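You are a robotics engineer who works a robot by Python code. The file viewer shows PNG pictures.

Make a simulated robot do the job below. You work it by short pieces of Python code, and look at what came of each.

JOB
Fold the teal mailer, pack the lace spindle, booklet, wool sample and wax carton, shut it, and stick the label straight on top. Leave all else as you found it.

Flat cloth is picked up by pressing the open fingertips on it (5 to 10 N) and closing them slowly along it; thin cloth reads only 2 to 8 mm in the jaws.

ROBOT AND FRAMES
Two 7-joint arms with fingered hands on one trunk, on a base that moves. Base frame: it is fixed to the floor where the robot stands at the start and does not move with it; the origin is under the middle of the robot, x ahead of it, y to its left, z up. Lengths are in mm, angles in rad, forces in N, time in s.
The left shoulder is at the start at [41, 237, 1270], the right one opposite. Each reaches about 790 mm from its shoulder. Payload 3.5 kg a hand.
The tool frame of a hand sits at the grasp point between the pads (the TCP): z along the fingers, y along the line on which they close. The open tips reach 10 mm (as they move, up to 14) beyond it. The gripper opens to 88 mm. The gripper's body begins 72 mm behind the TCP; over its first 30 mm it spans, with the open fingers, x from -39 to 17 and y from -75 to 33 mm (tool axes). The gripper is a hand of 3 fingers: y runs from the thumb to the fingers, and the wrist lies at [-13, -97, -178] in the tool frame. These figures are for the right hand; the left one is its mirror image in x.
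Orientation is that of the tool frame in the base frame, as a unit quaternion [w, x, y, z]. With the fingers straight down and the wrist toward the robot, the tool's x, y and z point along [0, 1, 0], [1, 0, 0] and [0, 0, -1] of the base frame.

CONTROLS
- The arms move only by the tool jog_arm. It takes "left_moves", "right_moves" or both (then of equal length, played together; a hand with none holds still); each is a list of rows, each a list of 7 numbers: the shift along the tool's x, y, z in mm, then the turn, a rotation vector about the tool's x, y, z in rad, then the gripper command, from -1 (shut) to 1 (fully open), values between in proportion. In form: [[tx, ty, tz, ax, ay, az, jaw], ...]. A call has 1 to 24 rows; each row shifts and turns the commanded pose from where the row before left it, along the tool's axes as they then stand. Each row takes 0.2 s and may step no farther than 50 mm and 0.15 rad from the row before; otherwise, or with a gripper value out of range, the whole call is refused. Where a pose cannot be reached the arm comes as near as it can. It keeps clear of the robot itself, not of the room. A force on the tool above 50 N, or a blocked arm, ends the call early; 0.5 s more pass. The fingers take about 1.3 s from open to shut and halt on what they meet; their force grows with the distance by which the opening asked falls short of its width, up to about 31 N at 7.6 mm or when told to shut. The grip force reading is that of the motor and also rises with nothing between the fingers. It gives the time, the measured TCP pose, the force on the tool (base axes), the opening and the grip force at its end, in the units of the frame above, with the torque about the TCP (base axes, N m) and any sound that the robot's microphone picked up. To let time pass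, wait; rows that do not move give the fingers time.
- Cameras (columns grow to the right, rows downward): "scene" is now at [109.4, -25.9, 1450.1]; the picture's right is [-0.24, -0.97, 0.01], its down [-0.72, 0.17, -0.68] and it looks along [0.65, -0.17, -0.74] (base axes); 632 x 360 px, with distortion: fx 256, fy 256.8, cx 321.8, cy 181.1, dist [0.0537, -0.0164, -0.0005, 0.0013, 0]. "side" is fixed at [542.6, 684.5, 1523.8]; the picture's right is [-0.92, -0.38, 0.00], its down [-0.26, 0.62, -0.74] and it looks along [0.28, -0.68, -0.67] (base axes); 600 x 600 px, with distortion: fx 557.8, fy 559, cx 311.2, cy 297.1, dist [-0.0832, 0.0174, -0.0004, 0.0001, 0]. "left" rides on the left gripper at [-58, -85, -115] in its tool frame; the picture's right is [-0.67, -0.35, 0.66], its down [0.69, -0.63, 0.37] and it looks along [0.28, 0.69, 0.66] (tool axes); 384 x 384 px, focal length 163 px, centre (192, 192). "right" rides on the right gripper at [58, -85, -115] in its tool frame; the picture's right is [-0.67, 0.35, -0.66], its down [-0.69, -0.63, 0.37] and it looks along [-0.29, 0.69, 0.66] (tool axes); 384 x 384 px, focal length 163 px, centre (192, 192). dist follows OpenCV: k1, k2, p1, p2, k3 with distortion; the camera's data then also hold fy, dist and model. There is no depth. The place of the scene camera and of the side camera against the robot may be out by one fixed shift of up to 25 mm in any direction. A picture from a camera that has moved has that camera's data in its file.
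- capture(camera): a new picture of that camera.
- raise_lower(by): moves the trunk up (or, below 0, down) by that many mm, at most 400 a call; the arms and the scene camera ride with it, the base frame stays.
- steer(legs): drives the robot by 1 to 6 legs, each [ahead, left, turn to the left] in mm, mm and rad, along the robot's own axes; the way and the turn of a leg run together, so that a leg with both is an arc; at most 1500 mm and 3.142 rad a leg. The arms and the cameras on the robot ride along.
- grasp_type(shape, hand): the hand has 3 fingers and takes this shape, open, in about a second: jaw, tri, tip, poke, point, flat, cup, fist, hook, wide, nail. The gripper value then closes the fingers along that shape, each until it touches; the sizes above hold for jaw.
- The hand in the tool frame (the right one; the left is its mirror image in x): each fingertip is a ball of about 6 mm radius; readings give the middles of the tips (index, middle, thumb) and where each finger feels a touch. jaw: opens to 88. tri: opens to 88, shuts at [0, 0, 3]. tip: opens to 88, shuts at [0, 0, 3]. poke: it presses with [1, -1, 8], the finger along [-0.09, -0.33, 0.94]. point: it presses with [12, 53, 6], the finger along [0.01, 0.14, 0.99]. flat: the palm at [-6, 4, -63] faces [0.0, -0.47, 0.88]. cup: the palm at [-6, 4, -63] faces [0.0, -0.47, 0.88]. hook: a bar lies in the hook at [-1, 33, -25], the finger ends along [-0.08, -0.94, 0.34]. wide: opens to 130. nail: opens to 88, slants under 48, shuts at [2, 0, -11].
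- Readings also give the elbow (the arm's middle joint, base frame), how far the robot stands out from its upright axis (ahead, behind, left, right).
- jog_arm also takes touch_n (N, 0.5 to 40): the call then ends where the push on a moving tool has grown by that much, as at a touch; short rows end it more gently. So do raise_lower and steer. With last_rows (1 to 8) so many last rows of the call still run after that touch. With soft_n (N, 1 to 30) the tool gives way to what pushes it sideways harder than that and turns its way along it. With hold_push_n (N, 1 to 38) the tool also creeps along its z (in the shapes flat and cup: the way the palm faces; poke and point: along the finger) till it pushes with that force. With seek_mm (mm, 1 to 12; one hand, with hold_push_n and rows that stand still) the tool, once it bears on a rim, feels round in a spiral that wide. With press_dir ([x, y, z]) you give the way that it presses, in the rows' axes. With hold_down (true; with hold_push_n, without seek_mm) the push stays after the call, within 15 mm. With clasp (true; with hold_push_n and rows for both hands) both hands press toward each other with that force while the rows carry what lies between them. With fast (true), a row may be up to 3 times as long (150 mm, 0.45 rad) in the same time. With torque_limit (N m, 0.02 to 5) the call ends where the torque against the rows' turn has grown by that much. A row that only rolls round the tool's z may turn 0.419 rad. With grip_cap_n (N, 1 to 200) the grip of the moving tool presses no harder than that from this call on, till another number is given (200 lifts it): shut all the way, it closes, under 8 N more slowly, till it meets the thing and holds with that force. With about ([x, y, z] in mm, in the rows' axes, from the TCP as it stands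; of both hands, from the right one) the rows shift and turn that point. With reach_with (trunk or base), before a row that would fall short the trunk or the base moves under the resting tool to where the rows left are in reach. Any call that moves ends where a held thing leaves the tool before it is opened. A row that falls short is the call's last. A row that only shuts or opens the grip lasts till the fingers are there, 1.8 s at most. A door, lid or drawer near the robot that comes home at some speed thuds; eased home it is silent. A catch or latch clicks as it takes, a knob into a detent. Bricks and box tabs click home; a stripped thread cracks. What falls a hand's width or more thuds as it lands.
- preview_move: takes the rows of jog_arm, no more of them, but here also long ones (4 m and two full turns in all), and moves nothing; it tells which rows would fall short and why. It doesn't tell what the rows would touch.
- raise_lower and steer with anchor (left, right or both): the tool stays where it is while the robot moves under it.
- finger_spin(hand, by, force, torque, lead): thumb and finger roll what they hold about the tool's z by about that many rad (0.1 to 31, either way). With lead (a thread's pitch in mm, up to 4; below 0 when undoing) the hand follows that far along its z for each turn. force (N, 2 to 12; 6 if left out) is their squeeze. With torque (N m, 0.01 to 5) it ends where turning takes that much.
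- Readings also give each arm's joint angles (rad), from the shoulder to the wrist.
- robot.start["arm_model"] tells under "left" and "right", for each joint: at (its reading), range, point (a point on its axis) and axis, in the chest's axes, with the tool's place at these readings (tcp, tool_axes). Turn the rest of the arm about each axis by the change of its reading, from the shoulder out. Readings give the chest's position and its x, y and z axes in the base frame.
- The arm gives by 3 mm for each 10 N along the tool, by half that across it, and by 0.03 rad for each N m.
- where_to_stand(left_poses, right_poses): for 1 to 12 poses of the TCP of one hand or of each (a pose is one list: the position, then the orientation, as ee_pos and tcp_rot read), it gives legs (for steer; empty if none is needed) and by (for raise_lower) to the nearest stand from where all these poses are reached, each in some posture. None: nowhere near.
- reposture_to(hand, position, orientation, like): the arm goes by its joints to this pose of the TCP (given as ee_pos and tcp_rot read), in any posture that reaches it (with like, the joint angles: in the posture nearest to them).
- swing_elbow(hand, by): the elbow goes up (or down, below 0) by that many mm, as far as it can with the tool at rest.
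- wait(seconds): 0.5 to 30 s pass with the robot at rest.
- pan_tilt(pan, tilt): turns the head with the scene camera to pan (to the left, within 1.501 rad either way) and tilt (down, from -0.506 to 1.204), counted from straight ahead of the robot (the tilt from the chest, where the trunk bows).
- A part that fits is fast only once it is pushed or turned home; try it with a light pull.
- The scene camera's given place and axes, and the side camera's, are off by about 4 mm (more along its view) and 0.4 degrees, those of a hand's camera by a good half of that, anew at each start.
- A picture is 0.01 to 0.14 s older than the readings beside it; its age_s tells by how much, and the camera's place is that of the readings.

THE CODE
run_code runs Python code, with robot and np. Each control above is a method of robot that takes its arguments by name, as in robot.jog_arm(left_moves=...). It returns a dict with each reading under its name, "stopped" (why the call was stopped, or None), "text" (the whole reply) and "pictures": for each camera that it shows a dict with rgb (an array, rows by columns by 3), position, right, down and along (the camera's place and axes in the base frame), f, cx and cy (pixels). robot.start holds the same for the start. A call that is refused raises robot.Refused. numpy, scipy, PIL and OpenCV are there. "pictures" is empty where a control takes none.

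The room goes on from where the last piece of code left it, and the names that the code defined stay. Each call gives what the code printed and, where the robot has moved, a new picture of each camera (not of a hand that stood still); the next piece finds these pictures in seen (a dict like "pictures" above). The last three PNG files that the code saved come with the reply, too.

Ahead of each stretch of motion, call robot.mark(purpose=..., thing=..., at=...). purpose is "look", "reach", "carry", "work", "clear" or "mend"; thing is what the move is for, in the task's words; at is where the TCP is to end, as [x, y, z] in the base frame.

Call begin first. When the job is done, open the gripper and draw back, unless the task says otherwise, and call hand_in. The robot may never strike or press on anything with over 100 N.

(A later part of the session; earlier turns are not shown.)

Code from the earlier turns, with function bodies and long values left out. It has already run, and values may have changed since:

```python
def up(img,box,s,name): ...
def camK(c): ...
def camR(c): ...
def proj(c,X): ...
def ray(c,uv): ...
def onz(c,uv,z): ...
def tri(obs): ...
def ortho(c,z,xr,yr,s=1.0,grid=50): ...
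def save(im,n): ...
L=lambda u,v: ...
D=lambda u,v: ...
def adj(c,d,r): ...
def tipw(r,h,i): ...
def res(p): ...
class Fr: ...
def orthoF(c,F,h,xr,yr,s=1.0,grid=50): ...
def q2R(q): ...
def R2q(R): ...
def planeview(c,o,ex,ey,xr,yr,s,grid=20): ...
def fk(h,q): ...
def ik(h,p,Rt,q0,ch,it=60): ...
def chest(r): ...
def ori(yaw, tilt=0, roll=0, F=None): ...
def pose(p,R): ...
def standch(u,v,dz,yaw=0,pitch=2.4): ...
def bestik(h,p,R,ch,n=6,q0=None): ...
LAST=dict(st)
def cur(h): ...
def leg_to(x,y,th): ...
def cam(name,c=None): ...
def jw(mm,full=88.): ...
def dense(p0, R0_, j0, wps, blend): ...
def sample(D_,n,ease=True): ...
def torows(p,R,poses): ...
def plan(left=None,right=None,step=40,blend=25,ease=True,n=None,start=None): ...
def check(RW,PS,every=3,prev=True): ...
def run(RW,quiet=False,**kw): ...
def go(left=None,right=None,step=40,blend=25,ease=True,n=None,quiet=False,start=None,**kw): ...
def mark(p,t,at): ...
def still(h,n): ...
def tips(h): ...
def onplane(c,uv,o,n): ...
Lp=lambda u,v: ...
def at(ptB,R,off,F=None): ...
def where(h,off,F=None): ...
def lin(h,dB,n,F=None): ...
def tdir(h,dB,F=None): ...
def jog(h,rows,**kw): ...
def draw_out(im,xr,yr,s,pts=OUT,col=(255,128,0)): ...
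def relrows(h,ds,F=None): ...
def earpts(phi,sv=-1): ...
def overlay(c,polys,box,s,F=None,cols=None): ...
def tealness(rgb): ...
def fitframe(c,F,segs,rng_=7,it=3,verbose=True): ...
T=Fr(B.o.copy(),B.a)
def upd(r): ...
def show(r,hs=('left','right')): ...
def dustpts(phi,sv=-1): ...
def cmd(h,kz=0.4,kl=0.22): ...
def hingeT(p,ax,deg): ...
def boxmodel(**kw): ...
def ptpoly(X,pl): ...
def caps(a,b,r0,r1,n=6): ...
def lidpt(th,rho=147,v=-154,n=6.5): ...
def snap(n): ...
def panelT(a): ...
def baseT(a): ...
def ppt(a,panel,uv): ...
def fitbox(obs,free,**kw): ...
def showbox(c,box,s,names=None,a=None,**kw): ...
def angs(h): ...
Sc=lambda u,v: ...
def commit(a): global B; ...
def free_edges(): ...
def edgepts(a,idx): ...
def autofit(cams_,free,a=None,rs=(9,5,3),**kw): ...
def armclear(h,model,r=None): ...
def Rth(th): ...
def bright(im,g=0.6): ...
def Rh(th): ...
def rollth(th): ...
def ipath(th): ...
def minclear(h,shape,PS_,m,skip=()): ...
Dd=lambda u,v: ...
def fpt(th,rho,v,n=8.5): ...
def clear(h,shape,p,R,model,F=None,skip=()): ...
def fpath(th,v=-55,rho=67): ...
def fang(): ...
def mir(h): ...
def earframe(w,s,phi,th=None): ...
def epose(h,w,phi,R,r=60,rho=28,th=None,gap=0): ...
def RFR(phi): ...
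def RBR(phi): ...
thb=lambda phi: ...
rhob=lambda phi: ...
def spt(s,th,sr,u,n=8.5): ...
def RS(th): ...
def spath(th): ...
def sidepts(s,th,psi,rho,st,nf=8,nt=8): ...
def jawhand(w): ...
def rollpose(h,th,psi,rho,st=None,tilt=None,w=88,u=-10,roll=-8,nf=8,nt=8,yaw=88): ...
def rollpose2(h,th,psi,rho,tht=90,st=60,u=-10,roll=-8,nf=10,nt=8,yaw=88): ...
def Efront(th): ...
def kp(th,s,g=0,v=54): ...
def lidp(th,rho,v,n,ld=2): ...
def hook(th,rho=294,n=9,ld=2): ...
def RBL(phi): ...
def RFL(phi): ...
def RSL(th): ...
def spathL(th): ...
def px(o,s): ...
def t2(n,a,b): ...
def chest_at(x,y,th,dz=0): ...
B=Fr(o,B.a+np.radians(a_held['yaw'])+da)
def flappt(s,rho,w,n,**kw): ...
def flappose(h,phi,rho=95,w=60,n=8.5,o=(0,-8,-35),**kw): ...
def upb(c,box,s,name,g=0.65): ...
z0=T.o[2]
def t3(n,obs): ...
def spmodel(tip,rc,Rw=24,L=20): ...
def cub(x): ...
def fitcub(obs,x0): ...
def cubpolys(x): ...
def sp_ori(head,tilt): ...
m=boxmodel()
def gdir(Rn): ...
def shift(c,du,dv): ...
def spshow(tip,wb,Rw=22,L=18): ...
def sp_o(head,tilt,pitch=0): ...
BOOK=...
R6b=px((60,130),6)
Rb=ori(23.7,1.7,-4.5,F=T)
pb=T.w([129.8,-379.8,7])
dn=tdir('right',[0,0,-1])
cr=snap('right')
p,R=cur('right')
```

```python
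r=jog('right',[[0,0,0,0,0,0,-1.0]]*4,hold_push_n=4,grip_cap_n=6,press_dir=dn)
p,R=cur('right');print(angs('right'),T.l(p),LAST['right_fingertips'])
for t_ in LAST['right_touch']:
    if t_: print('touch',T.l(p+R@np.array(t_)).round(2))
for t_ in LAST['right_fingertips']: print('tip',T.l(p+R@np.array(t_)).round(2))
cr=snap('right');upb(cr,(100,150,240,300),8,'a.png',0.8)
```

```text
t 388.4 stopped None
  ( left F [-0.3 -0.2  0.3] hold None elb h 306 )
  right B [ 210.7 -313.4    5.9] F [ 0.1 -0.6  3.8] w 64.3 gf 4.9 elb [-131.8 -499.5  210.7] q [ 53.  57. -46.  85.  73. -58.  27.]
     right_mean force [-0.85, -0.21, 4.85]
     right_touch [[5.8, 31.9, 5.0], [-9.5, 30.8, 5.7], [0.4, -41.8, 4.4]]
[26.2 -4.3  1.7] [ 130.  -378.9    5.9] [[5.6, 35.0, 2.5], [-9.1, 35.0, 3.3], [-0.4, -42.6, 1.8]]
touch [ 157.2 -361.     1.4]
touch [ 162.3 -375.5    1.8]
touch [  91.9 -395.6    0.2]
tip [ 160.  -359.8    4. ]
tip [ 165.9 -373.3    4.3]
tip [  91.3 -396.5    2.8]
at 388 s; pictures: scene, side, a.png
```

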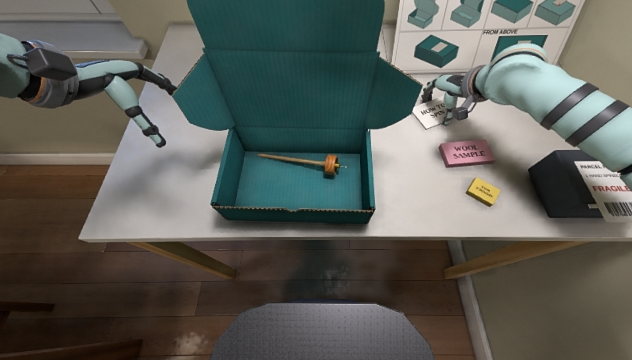

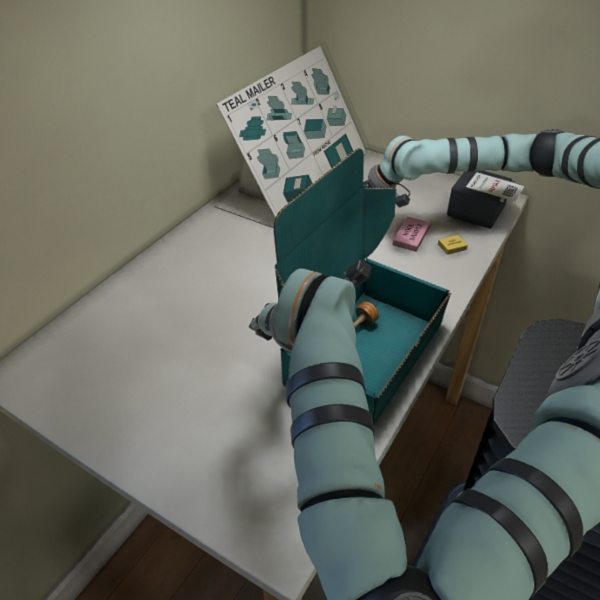

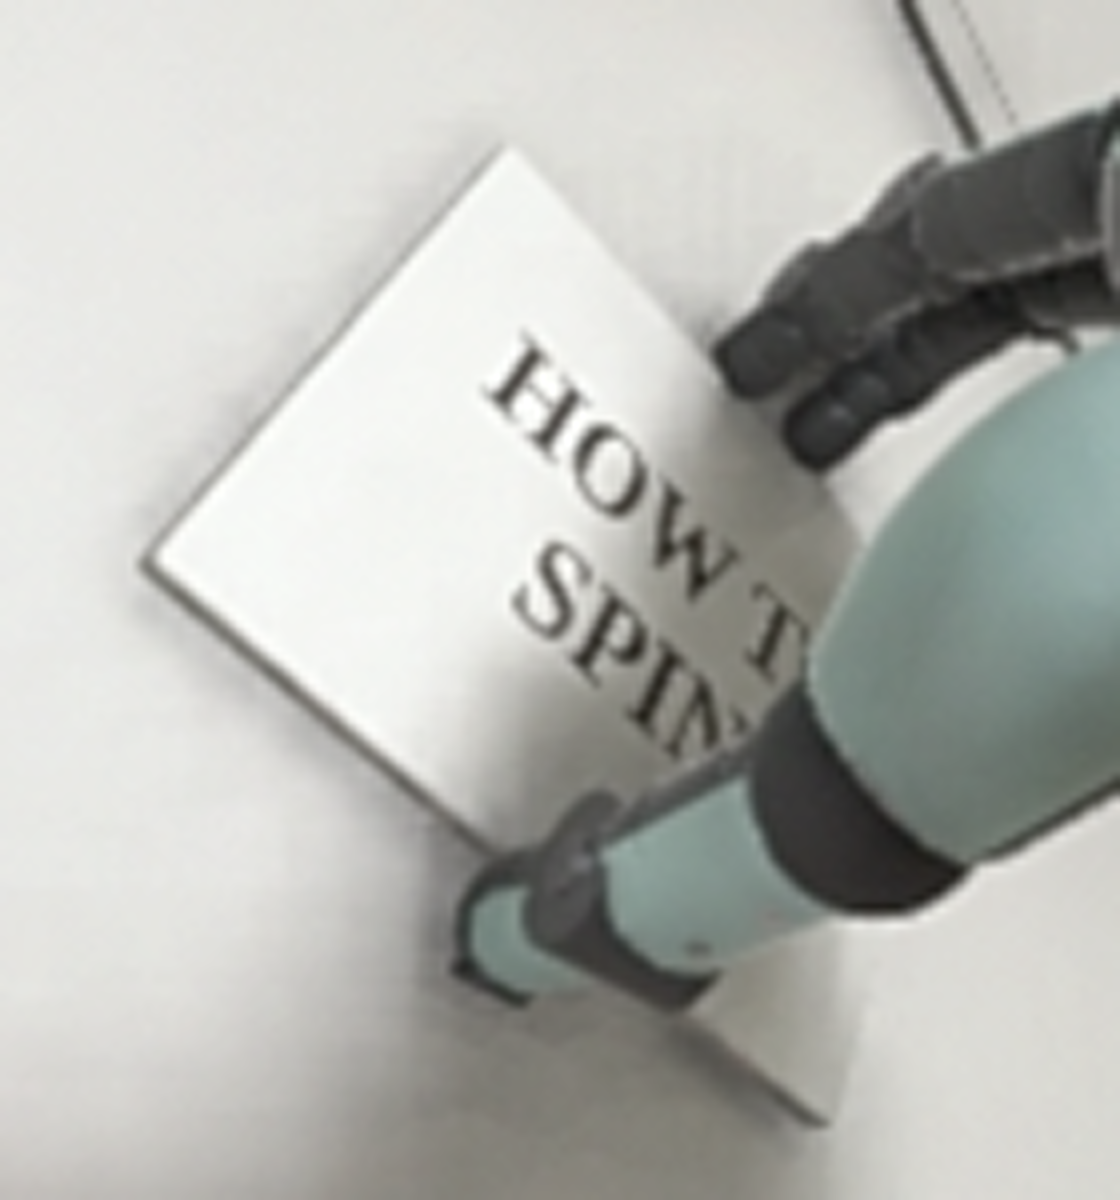

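```python
mark('carry','booklet',B.w([-8,54,9]))
rows=[]
for dz in (3,4,6,8): rows+=lin('right',[0,0,dz],1)
r=jog('right',rows)
p,R=cur('right');print(T.l(p),LAST['right_fingertips'])
cr=snap('right');upb(cr,(100,150,240,300),8,'a.png',0.8)
```

```text
t 389.7 stopped None
  ( left F [ 0.6 -0.3  0.2] hold None elb h 306 )
  right B [ 211.6 -314.    26.8] F [-0.3  0.6 -0.6] w 56.7 gf 6.1 elb [-132.2 -507.2  220.1] q [ 54.  59. -45.  87.  75. -60.  28.]
     right_touch [[7.0, 36.3, 8.6], None, [-1.7, -33.4, 4.5]]
[ 130.9 -379.5   26.8] [[5.2, 33.7, 3.2], [-9.5, 30.0, 2.9], [-0.9, -38.5, 2.0]]
at 390 s; pictures: scene, right, side, a.png
```

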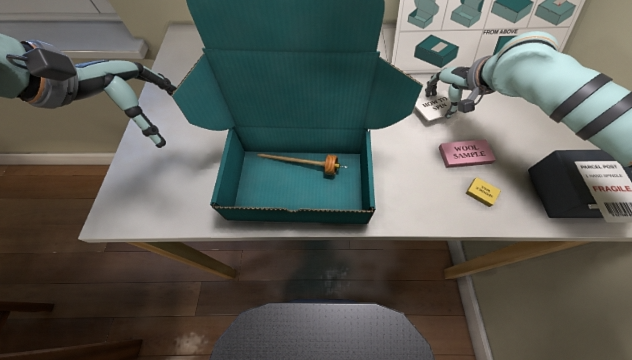

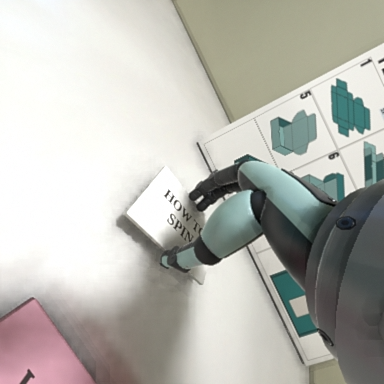

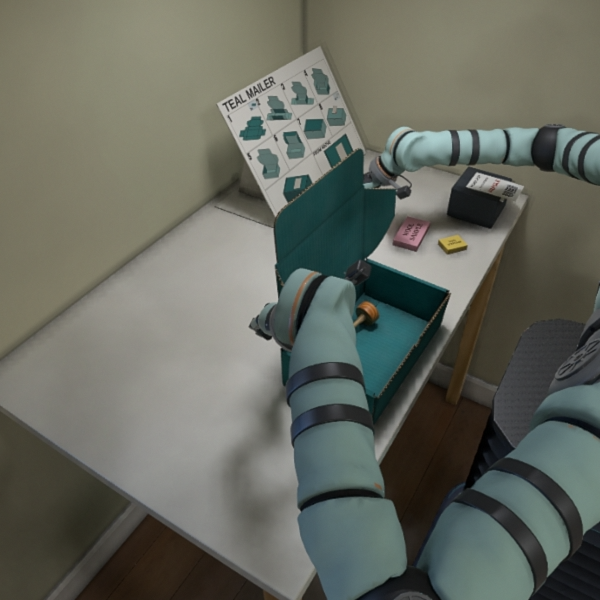

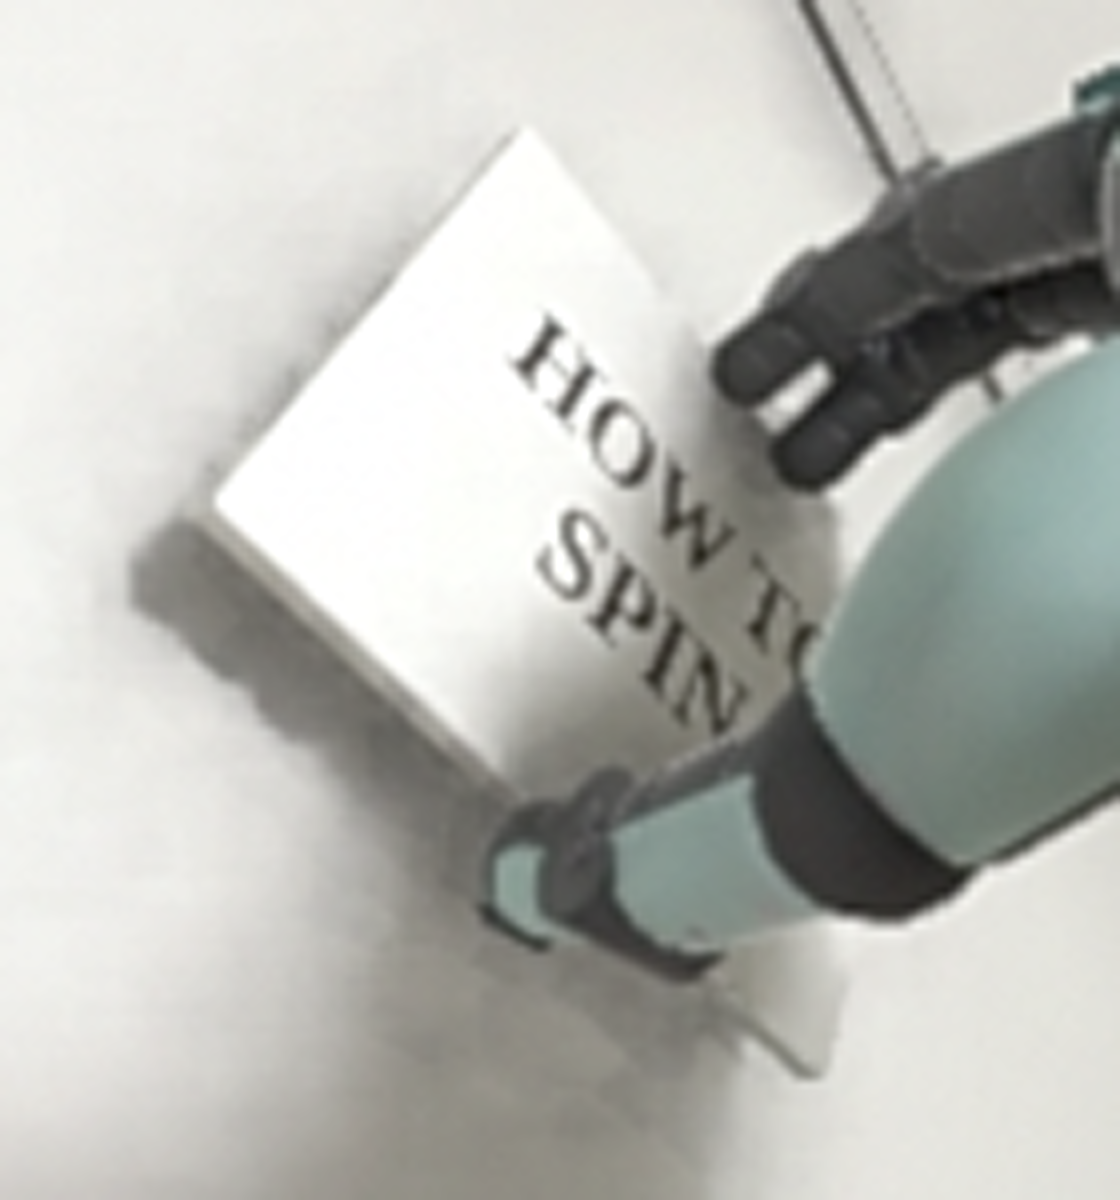

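```python
cr0=cr
r=upd(robot.wait(seconds=1.5));show(r,['right']);print(LAST['right_fingertips'])
cr=snap('right');upb(cr,(100,150,240,300),8,'a.png',0.8)
cs=snap('scene');upb(cs,(400,60,490,140),12,'b.png',1.0)
```

```text
t 391.2 stopped None
  ( left F [-0.6 -0.3 -0.2] hold None elb h 306 )
  right B [ 211.6 -314.    26.7] F [ 0.  -0.1 -0.6] w 56.7 gf 6.1 elb [-132.2 -507.2  220.1] q [ 54.  59. -45.  87.  75. -60.  28.]
     right_mean force [0.06, -0.15, -0.23]
     right_touch [[6.8, 35.9, 8.8], None, [-1.0, -33.6, 3.9]]
[[5.2, 33.7, 3.2], [-9.5, 30.0, 2.9], [-0.9, -38.5, 2.0]]
at 391 s; pictures: scene, side, a.png, b.png
```

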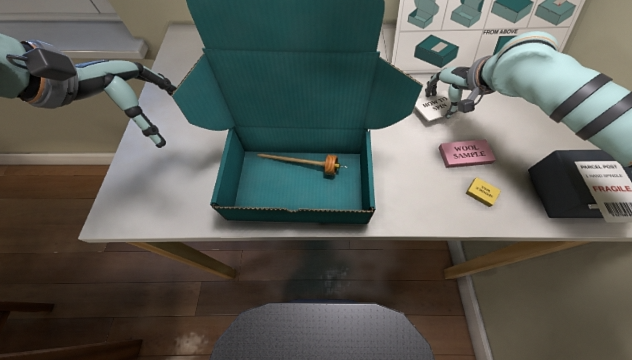

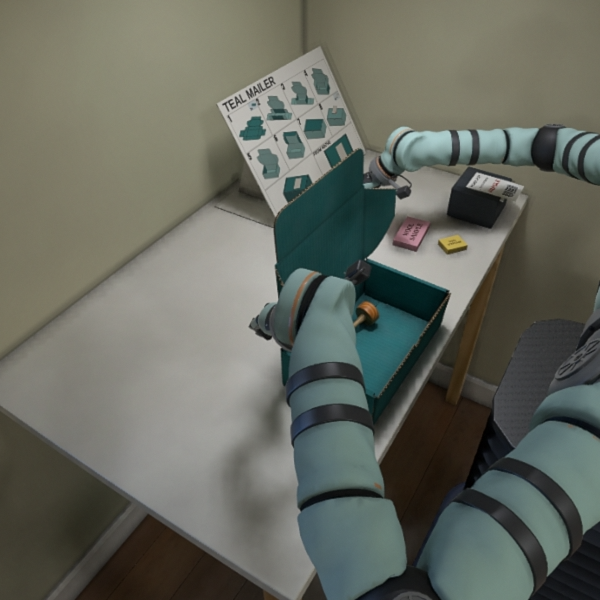

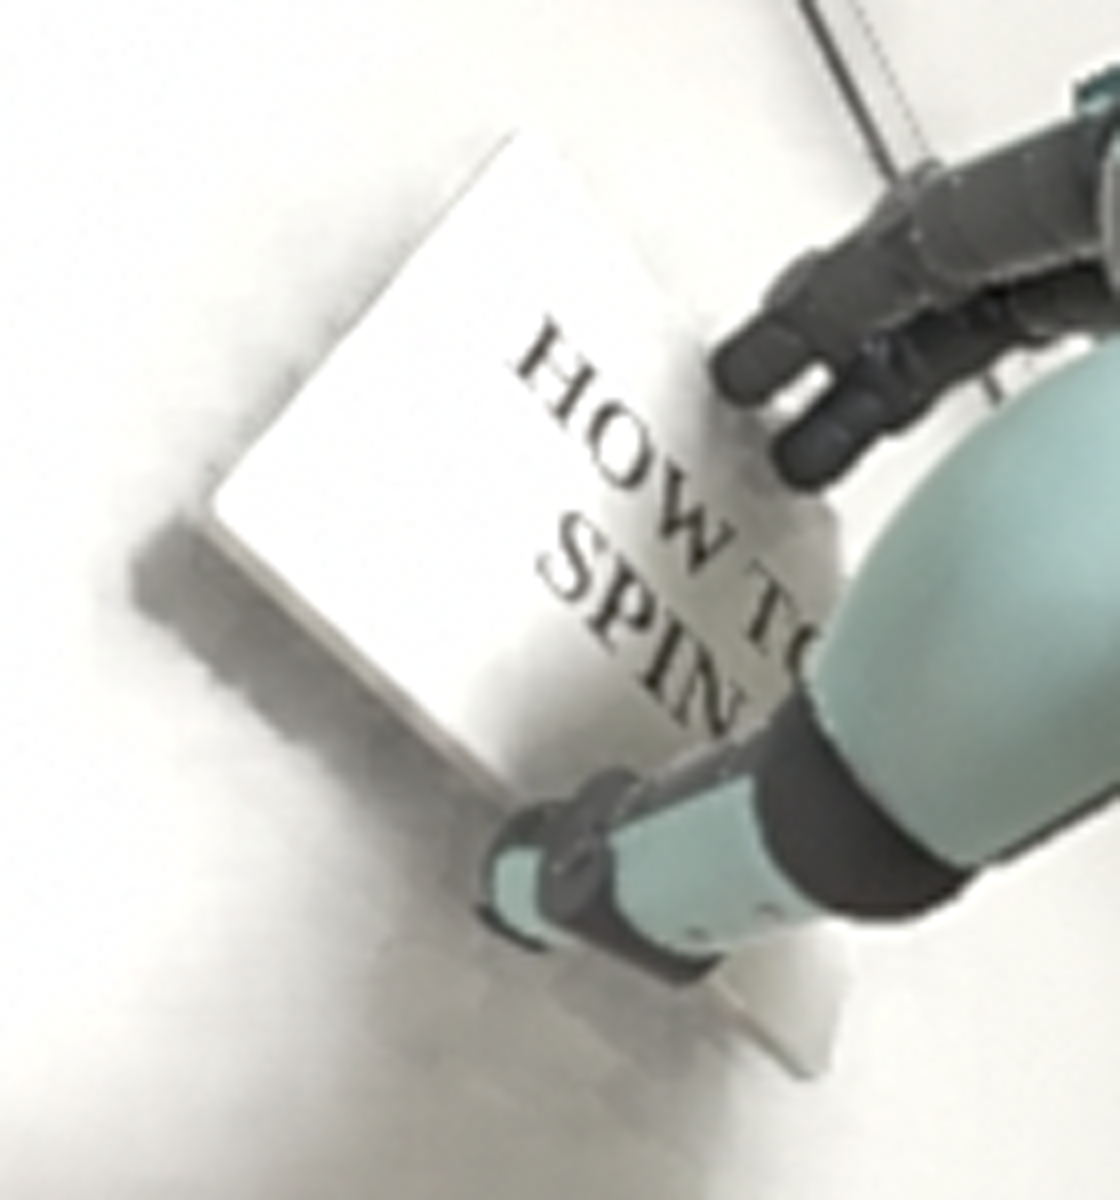

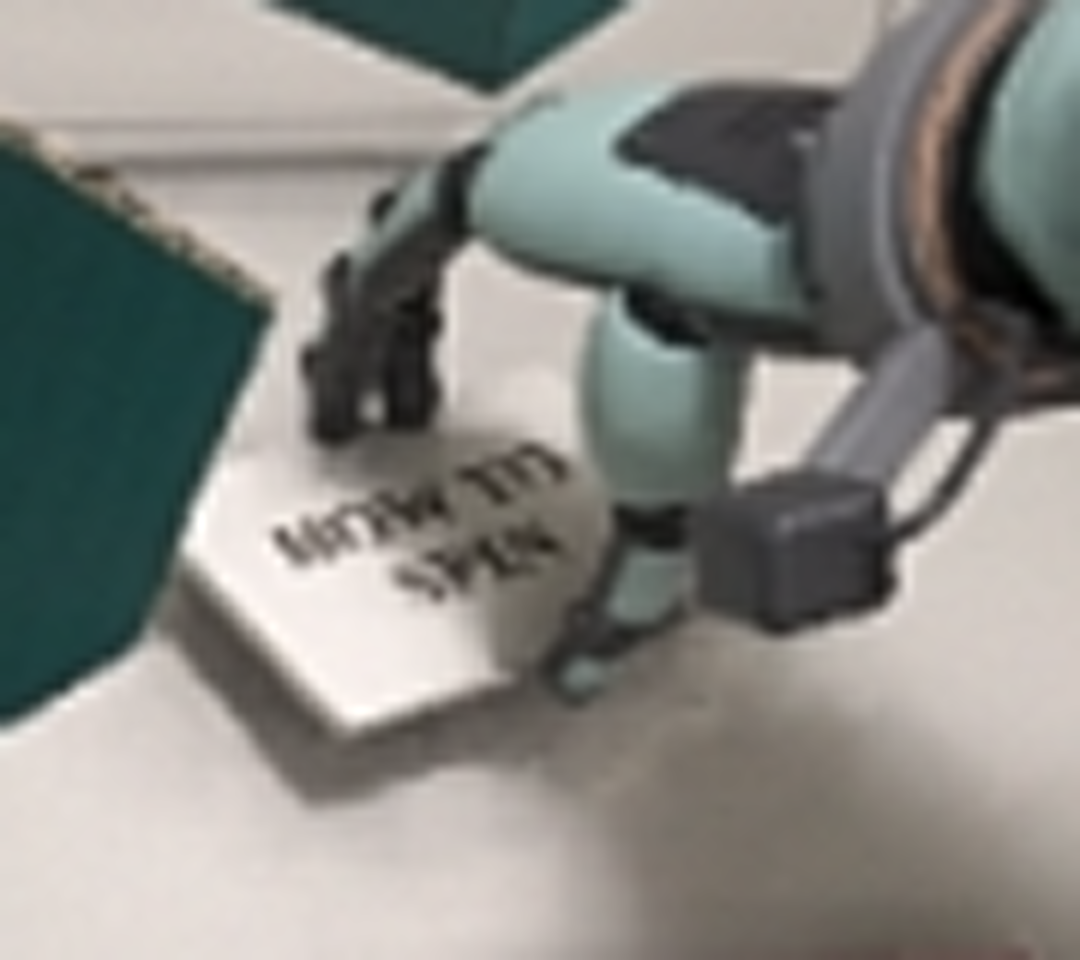

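```python
BK={'book':[(np.array([x,y,8.]),3.) for x in (-50,0,50) for y in (-35,0,36)]}
o_=lambda y:ori(y,1.7,-4.3)
WR=[(B.w([120,-305,45]),o_(34),-1),(B.w([5,-262,92]),o_(44),-1),(B.w([-16,-200,114]),o_(50),-1),(B.w([-16,-60,114]),o_(66),-1),(B.w([-9,38,92]),o_(82),-1),(B.w([-8,53,40]),o_(84),-1),(B.w([-8,53,13]),o_(84),-1)]
RW,PS=plan(right=WR,step=30,blend=30)
print(len(RW['right']));check(RW,PS,every=3)
H_=dict(jawhand(60));H_.update(BK)
print(minclear('right',H_,PS['right'][1:-2],m))
```

```text
22
right 2 tcp [ 138.8 -306.6   41.4] err 0 q [ 48.  68. -43. 105.  76. -59.  32.] elb [-170.8 -541.2  236.1] wr [  52.1 -361.1  216.7]
right 5 tcp [  58.2 -281.9   70.3] err 0 q [ 43.  78. -40. 125.  77. -60.  38.] elb [-203.5 -567.4  266.3] wr [ -21.  -346.3  245.6]
right 8 tcp [  -3.8 -236.   101.2] err 0 q [ 46.  79. -40. 138.  78. -67.  46.] elb [-200.5 -568.   279.1] wr [ -74.4 -309.8  276.6]
right 11 tcp [ -16.  -150.4  114. ] err 0 q [ 59.  63. -48. 138.  81. -80.  52.] elb [-130.4 -513.   246.6] wr [ -74.  -234.5  289.4]
right 14 tcp [-15.5 -60.9 112.4] err 0 q [ 67.  46. -54. 128.  81. -83.  49.] elb [ -76.1 -434.2  226.2] wr [ -57.1 -154.1  287.8]
right 17 tcp [-10.   24.7  92.4] err 0 q [ 71.  31. -58. 112.  82. -79.  32.] elb [ -53.8 -355.7  208.3] wr [-28.5 -75.7 267.8]
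right 20 tcp [-8.  52.6 23.4] err 0 q [ 65.  24. -62. 102.  76. -71.  20.] elb [ -70.  -329.9  166.9] wr [-19.3 -48.9 198.8]
right 21 tcp [-8. 53. 13.] err 0 q [ 64.  23. -62. 101.  74. -70.  19.] elb [ -73.4 -329.4  161.2] wr [-19.3 -48.5 188.3]
every row is in reach
right fingertips at the last pose, as now bent (base frame): [[717.0, 122.0, 813.0], [729.0, 114.0, 814.0], [702.0, 51.0, 812.0]]
{'palm': '37 dustR', 'wrist': '59 lid', 'cam': '52 front', 'index': '24 sideR', 'middle': '19 dustR', 'thumb': '22 innR', 'book': '13 dustR'}
at 391 s; pictures: scene, side
```

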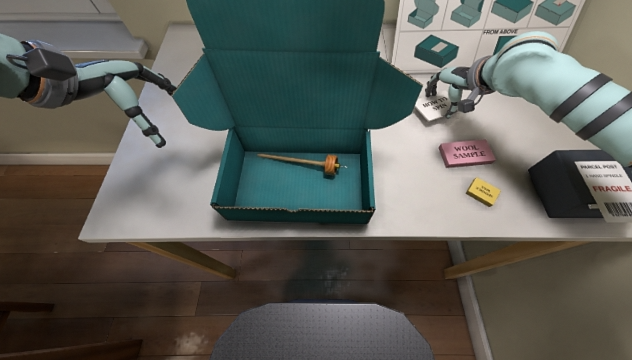

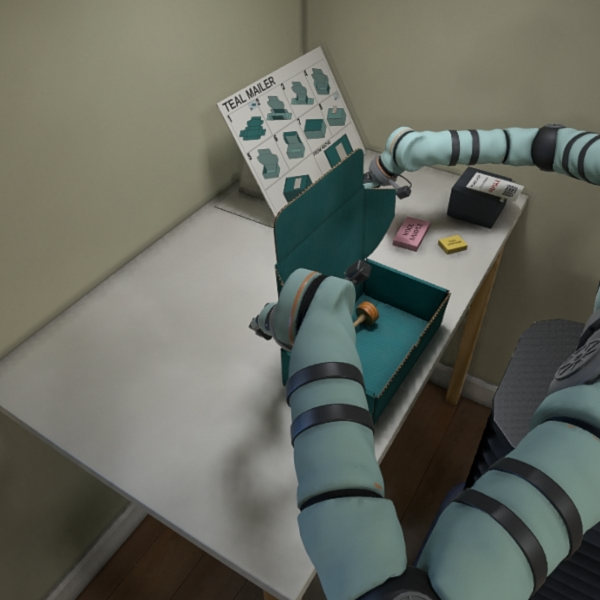

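```python
r=run(RW)
print(LAST['right_fingertips'])
cl=snap('left');upb(cl,(180,120,384,340),5,'b.png',0.8)
```

```text
t 394.5 stopped stopped in row 15 (right hand): the held thing left the tool; the commanded pose is now the measured one
  ( left F [0.3 0.8 0.4] hold None elb h 306 )
  right B [ -18.4 -113.5  113.6] F [-0.1  0.3 -0.3] w 35.0 gf 0.1 elb [ -98.  -482.9  243.9] q [ 65.  56. -52. 135.  81. -82.  53.]
[[4.3, 19.1, 2.6], [-9.4, 23.5, 3.4], [0.2, -25.2, 3.5]]
at 395 s; pictures: scene, right, side, b.png
```

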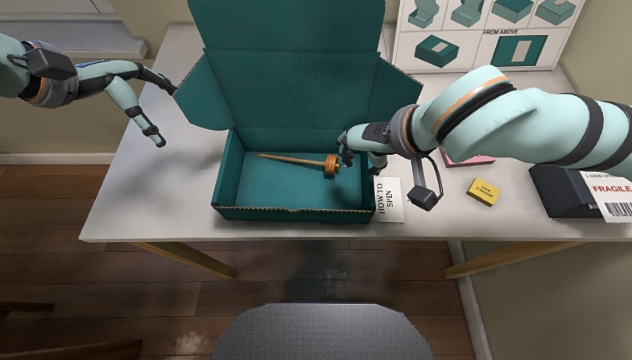

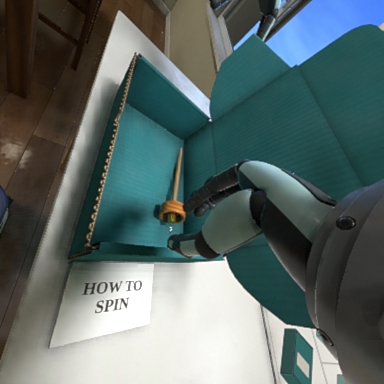

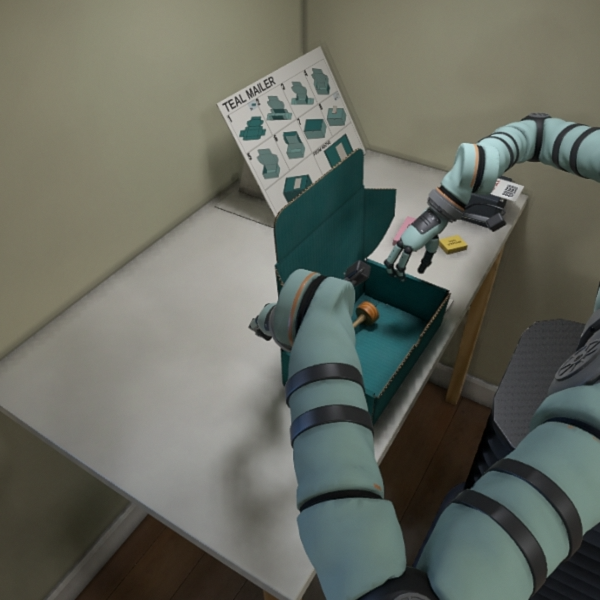

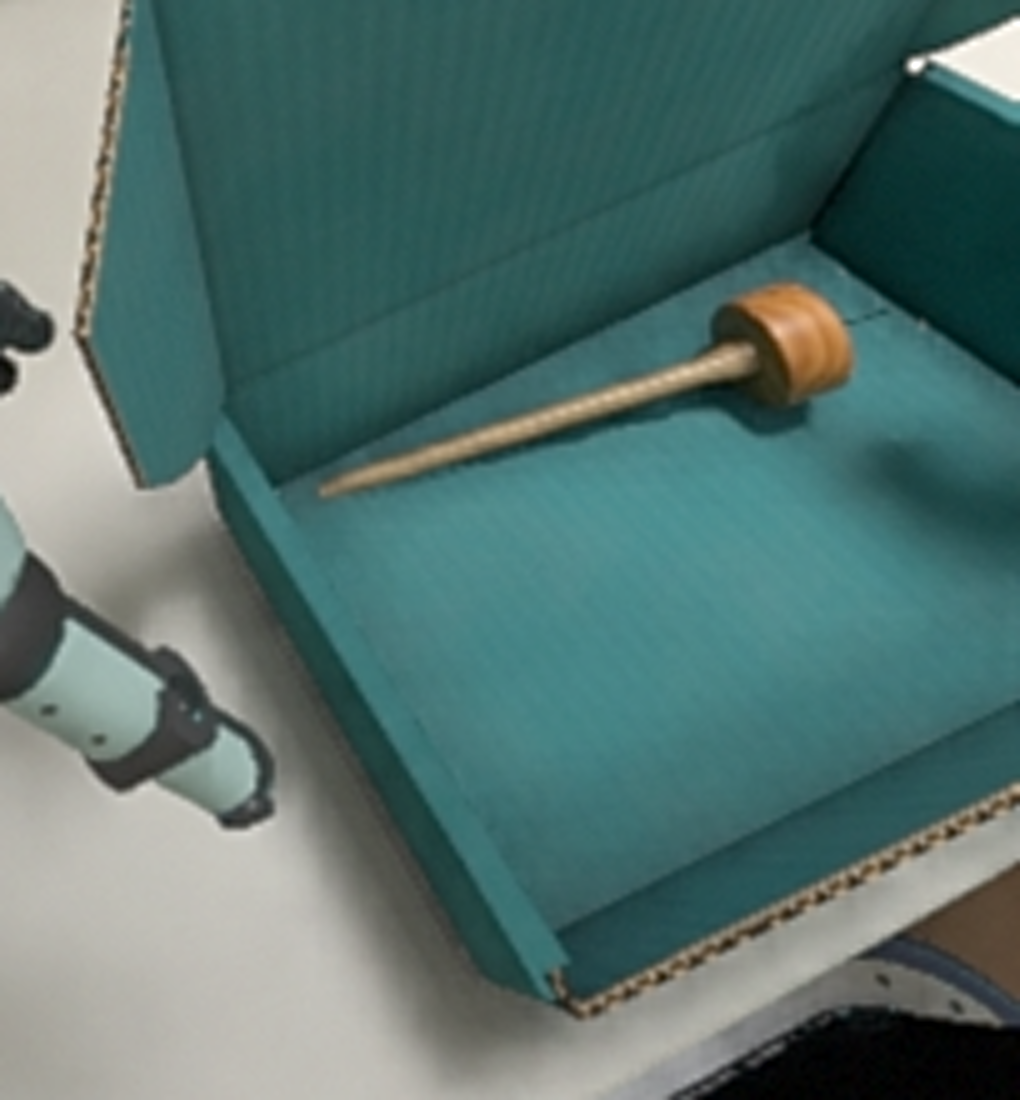

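```python
cr=snap('right');cs=snap('scene');cd=snap('side')
upb(cr,(0,220,230,384),6,'a.png',1.0);upb(cs,(340,150,440,250),10,'b.png',1.0)
p,R=cur('right');print(B.l(p),angs('right'))
```

```text
[ -18.4 -113.5  113.6] [60.3 -4.3  1. ]
at 396 s; pictures: a.png, b.png
```

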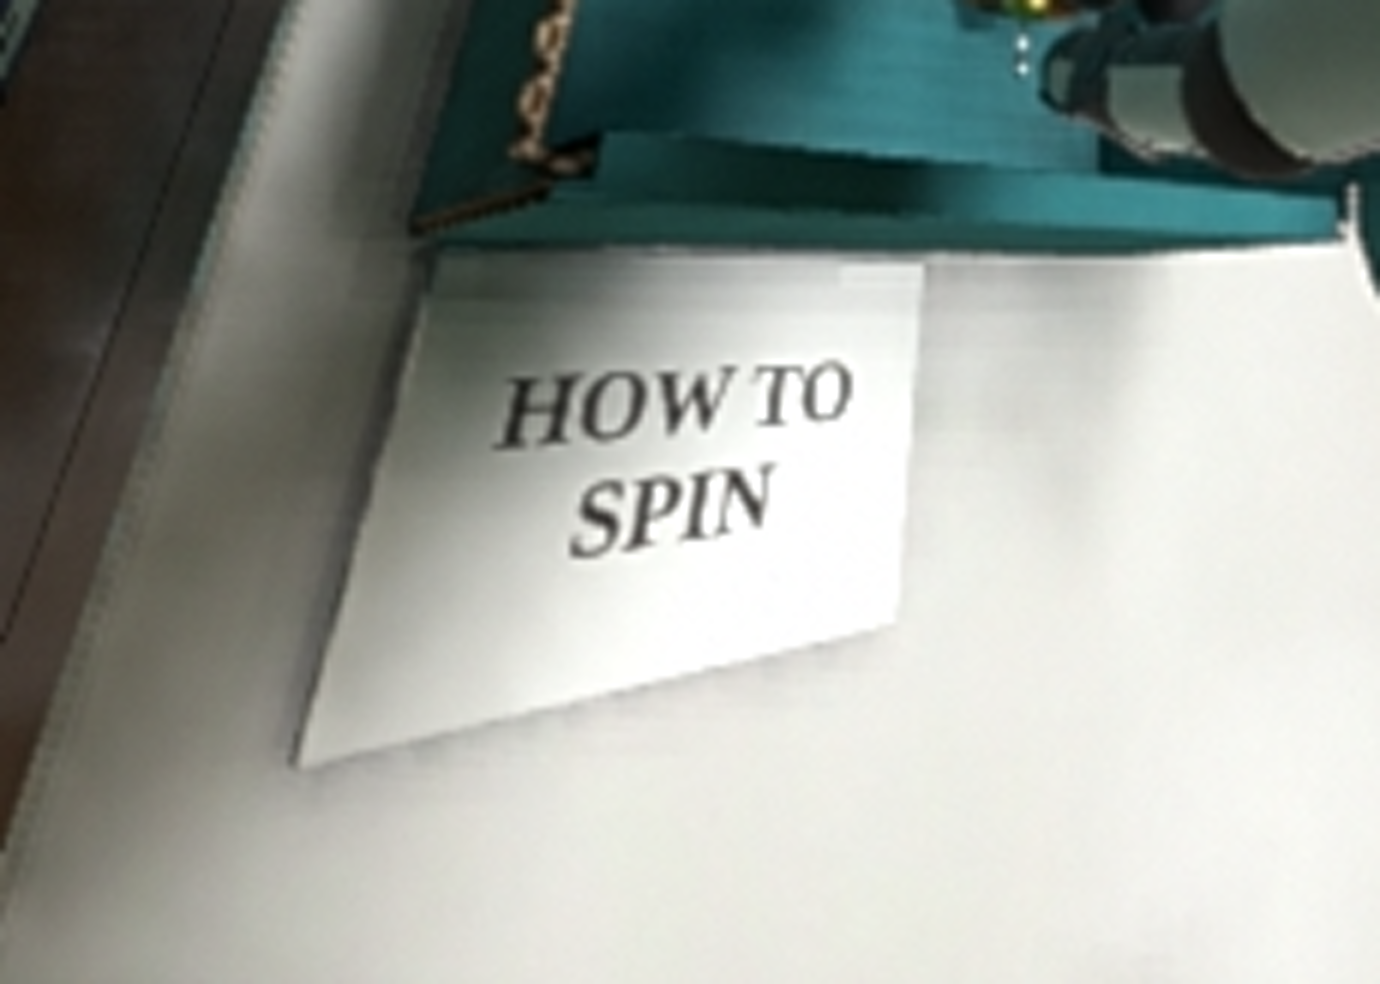

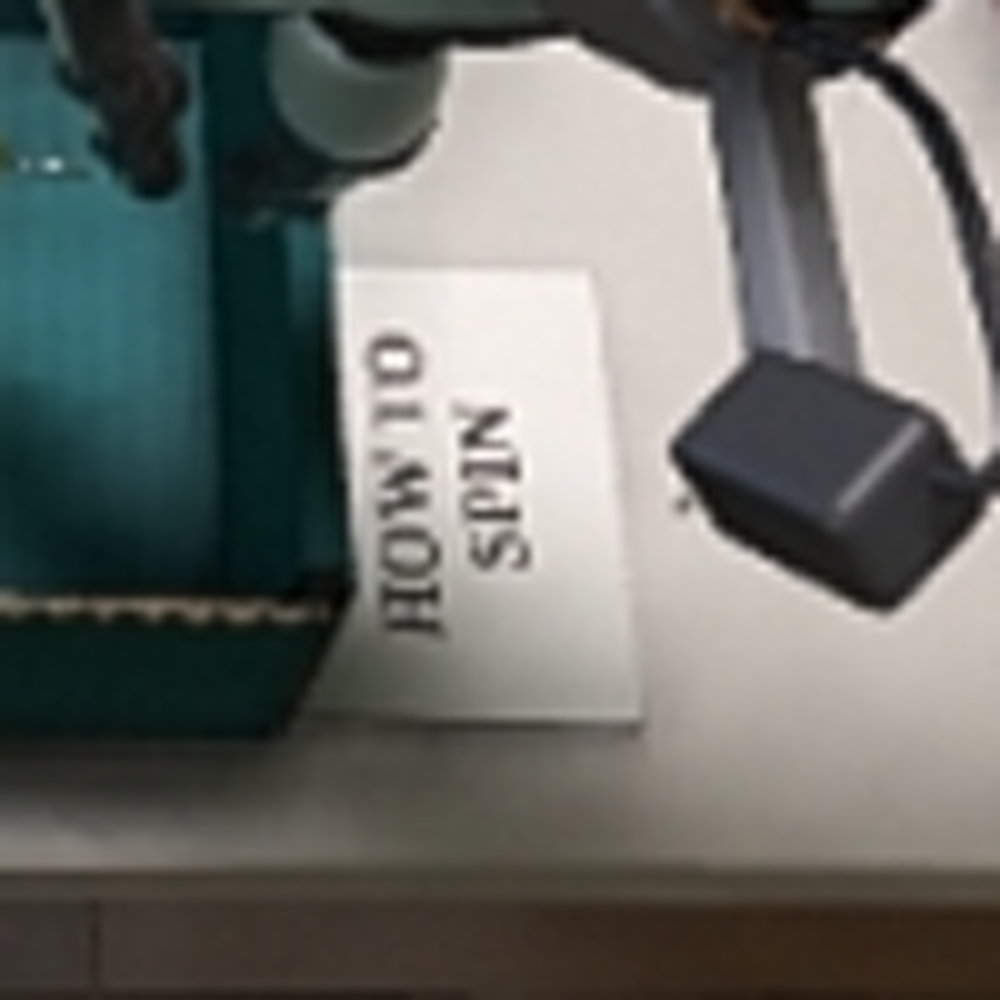

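```python
R6c=px((0,220),6);S10b=px((340,150),10);crs=shift(cr,1.2,-1.4)
for n,c,q,h in (('nr',crs,R6c(303,767),1.6),('fr',crs,R6c(897,622),1.6),('fl',crs,R6c(924,262),1.6),('nl',crs,R6c(438,255),1.6),('edge',crs,R6c(278,60),-2),('edge',crs,R6c(160,400),-2),('edge',crs,R6c(8,860),-2),('wall bot',crs,R6c(640,247),-2),('box FR',crs,R6c(412,236),-2),
  ('s nr',cs,S10b(642,718),1.6),('s fr',cs,S10b(590,269),1.6),('s n',cs,S10b(330,713),1.6),('s edge',cs,S10b(100,862),-2),('s edge',cs,S10b(900,868),-2),('s box',cs,S10b(272,738),-2)):
    X=onz(c,q,z0+h)[0];print(n,'T',T.l(X),'B',B.l(X))
```

```text
nr T [-150.  -263.5    1.6] B [ -74.3 -210.8    1.6]
fr T [ -52.1 -267.6    1.6] B [  23.7 -210.5    1.6]
fl T [ -50.  -198.9    1.6] B [  22.7 -141.7    1.6]
nl T [-148.7 -195.4    1.6] B [ -76.  -142.8    1.6]
edge T [-177.9 -164.1   -2. ] B [-106.6 -112.8   -2. ]
edge T [-178.5 -214.5   -2. ] B [-105.  -163.2   -2. ]
edge T [-178.4 -265.4   -2. ] B [-102.6 -214.    -2. ]
wall bot T [-114.  -194.5   -2. ] B [ -41.5 -140.2   -2. ]
box FR T [-152.5 -192.1   -2. ] B [ -80.  -139.6   -2. ]
s nr T [-148.8 -264.2    1.6] B [ -73.  -211.5    1.6]
s fr T [ -48.7 -268.6    1.6] B [  27.1 -211.3    1.6]
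s n T [-147.6 -203.2    1.6] B [ -74.6 -150.4    1.6]
s edge T [-176.1 -156.4   -2. ] B [-105.2 -105.    -2. ]
s edge T [-177.5 -309.8   -2. ] B [ -99.6 -258.3   -2. ]
s box T [-151.5 -191.9   -2. ] B [ -79.  -139.4   -2. ]
at 396 s; pictures: none, as the robot has not moved
```

```python
Rh=ori(0,-6,-2);FO=np.array([-2,41.5,3.0])
P0=at([38,-176.5,6.5],Rh,FO)
WR=[(B.w([-14,-172,108]),ori(28,-3,-3),jw(55)),(P0+[0,0,55],ori(3,-6,-2),jw(70)),(P0,Rh,jw(70))]
RW,PS=plan(right=WR,step=36,blend=25)
print(len(RW['right']));check(RW,PS,every=3)
print(minclear('right',jawhand(66),PS['right'][:-2],m));print(clear('right',jawhand(70),P0,Rh,m));print(clear('right',jawhand(70),P0+B.d([-68,-4,0]),Rh,m))
print(clear('right',jawhand(82),B.w([-120,-179,1]),ori(90,0,0),m))
```

```text
10
right 2 tcp [ -15.8 -148.6  110.2] err 0 q [ 64.  60. -54. 139.  79. -92.  77.] elb [-110.7 -495.1  255. ] wr [ -84.3 -211.2  290.7]
right 5 tcp [  -9.4 -172.9   91.8] err 0 q [  67.   59.  -60.  138.   80. -107.  107.] elb [-104.5 -489.1  258. ] wr [ -87.8 -202.9  276.6]
right 8 tcp [  -3.  -174.2   29.6] err 0 q [  63.   53.  -67.  132.   74. -114.  126.] elb [-100.6 -468.1  221.8] wr [ -80.7 -181.5  217. ]
right 9 tcp [  -3.  -174.2   13.7] err 0 q [  61.   52.  -68.  130.   71. -113.  126.] elb [-104.2 -466.5  211.4] wr [ -80.8 -180.3  201.1]
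every row is in reach
right fingertips at the last pose, as now bent (base frame): [[681.0, -131.0, 812.0], [684.0, -146.0, 811.0], [665.0, -133.0, 814.0]]
{'palm': '16 dustR', 'wrist': '58 dustR', 'cam': '82 front', 'index': '11 sideR', 'middle': '9 dustR', 'thumb': '24 sideR'}
{'palm': '20 sideR', 'wrist': '29 sideR', 'cam': '35 front', 'index': '3 table', 'middle': '2 table', 'thumb': '12 table'}
{'palm': '24 sideR', 'wrist': '38 sideR', 'cam': '63 front', 'index': '3 table', 'middle': '2 table', 'thumb': '14 table'}
{'palm': '23 sideR', 'wrist': '65 sideR', 'cam': '125 sideR', 'index': '15 table', 'middle': '1 table', 'thumb': '14 table'}
at 396 s; pictures: scene, right, side
```

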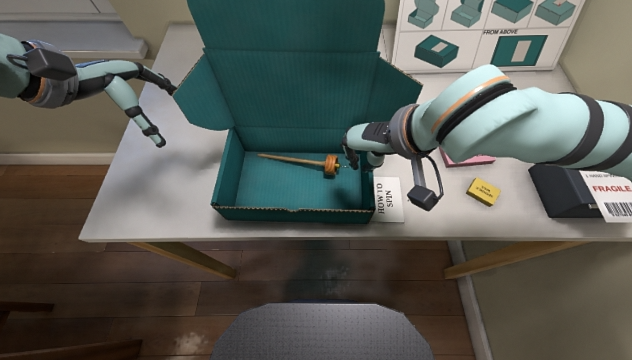

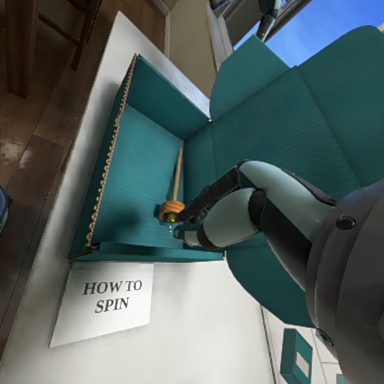

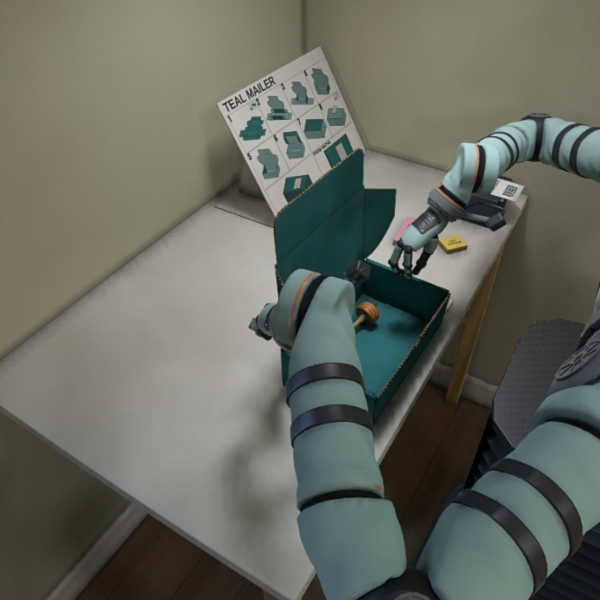

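```python
WR=[(B.w([-18,-176,110]),ori(30,-3,-3),jw(52)),(P0+B.d([-5,0,55]),ori(3,-6,-2),jw(68)),(P0,Rh,jw(70))]
mark('mend','booklet',P0+B.d([-66,-4,0]))
r=go(right=WR,step=34,blend=25,quiet=True,grip_cap_n=200)
dn=tdir('right',[0,0,-1])
r=jog('right',still('right',3),hold_push_n=2,press_dir=dn)
print(tips('right'))
cr=snap('right');upb(cr,(0,100,300,384),4,'a.png',1.0)
```

```text
t 399.7 stopped None
  ( left F [-0.8 -0.2  0.3] hold None elb h 306 )
  right B [  -2.4 -174.8   12.4] F [-0.2  0.3  0.3] w 72.2 gf 0.0 elb [-101.4 -469.1  216.6] q [  62.   52.  -69.  130.   71. -112.  127.]
     right_mean force [-0.15, -0.04, -0.39]
[[  36.5 -170.1    3.9]
 [  37.6 -183.6    4.8]
 [ -44.8 -175.7   13.8]]
at 400 s; pictures: scene, right, side, a.png
```

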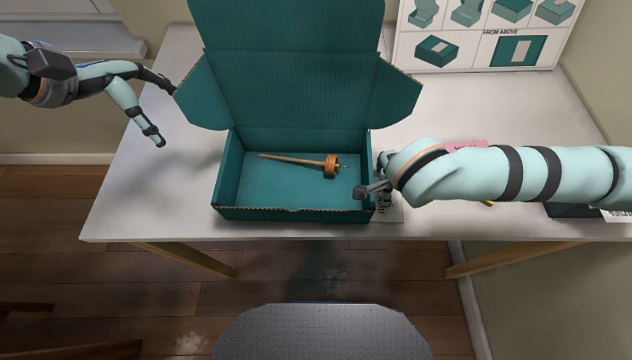

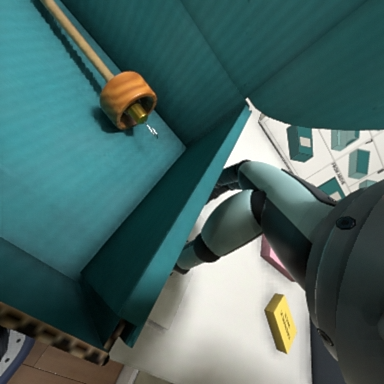

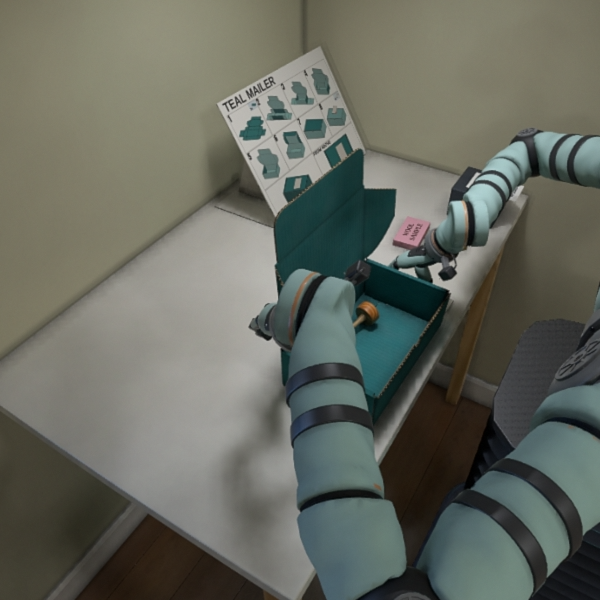

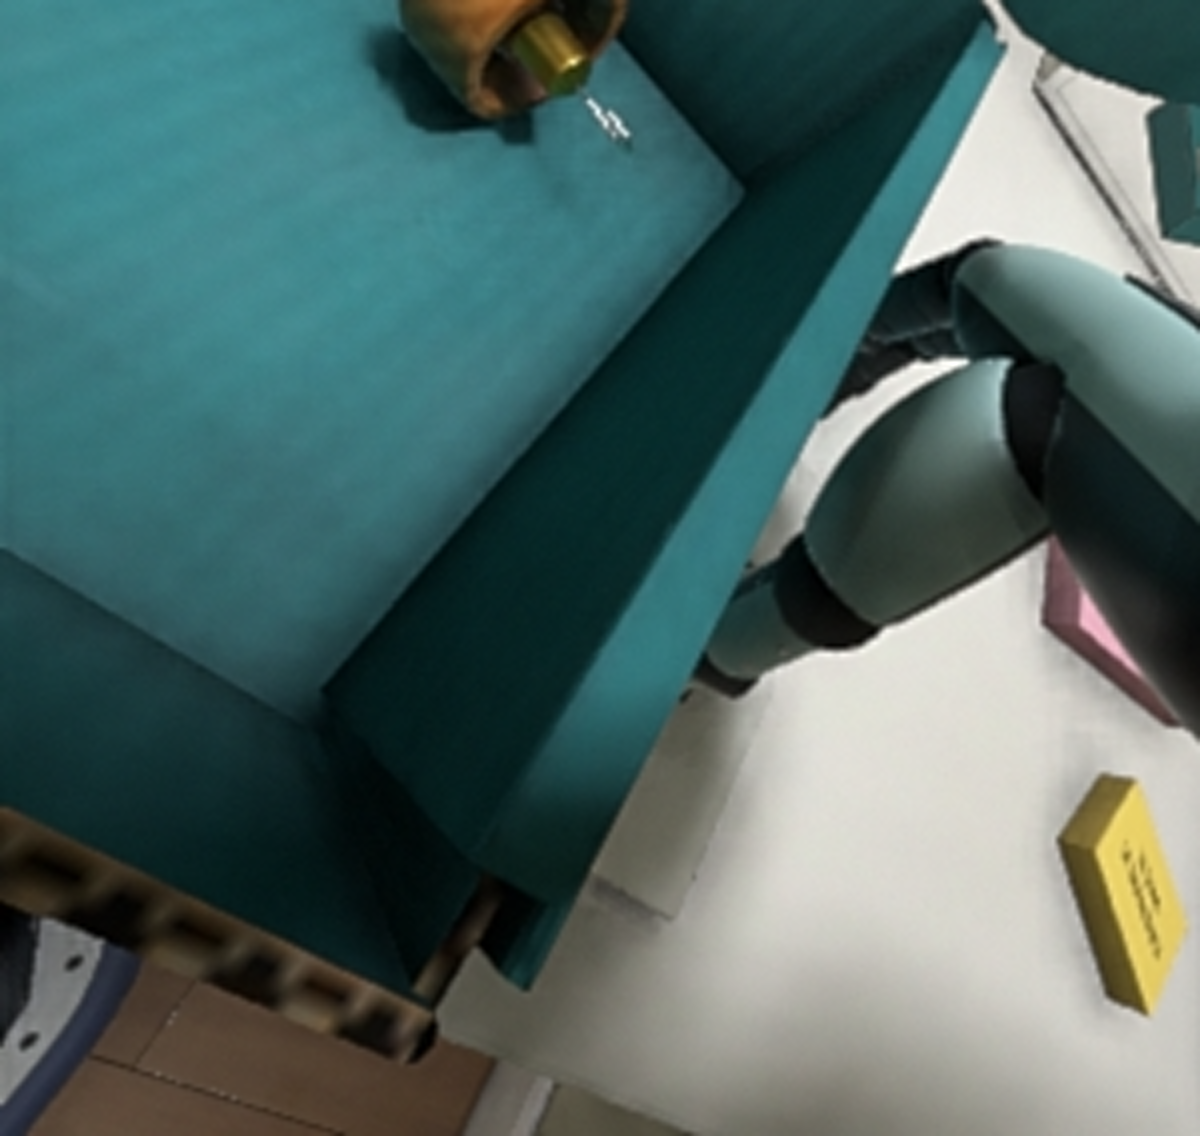

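```python
rows=lin('right',[-4,0,-0.7],2)+lin('right',[-60,-3,0],8)+lin('right',[-2,0,0],1)
r=jog('right',rows,hold_push_n=2,press_dir=dn)
print(tips('right'))
cr=snap('right');upb(cr,(60,150,300,384),5,'a.png',1.0)
cs=snap('scene');upb(cs,(340,170,440,270),10,'b.png',1.0)
```

```text
t 402.4 stopped None
  ( left F [-0.3 -0.7 -0.2] hold None elb h 307 )
  right B [ -68.5 -176.3   10.9] F [0.8 0.5 3.7] w 70.3 gf 0.0 elb [-109.3 -466.8  201.6] q [  60.   52.  -74.  142.   73. -125.  143.]
     right_touch [None, [-4.9, 40.7, 9.9], None]
[[ -28.6 -172.2    2.6]
 [ -28.4 -185.4    3.5]
 [-110.9 -177.    12.1]]
at 402 s; pictures: scene, right, side, a.png, b.png
```

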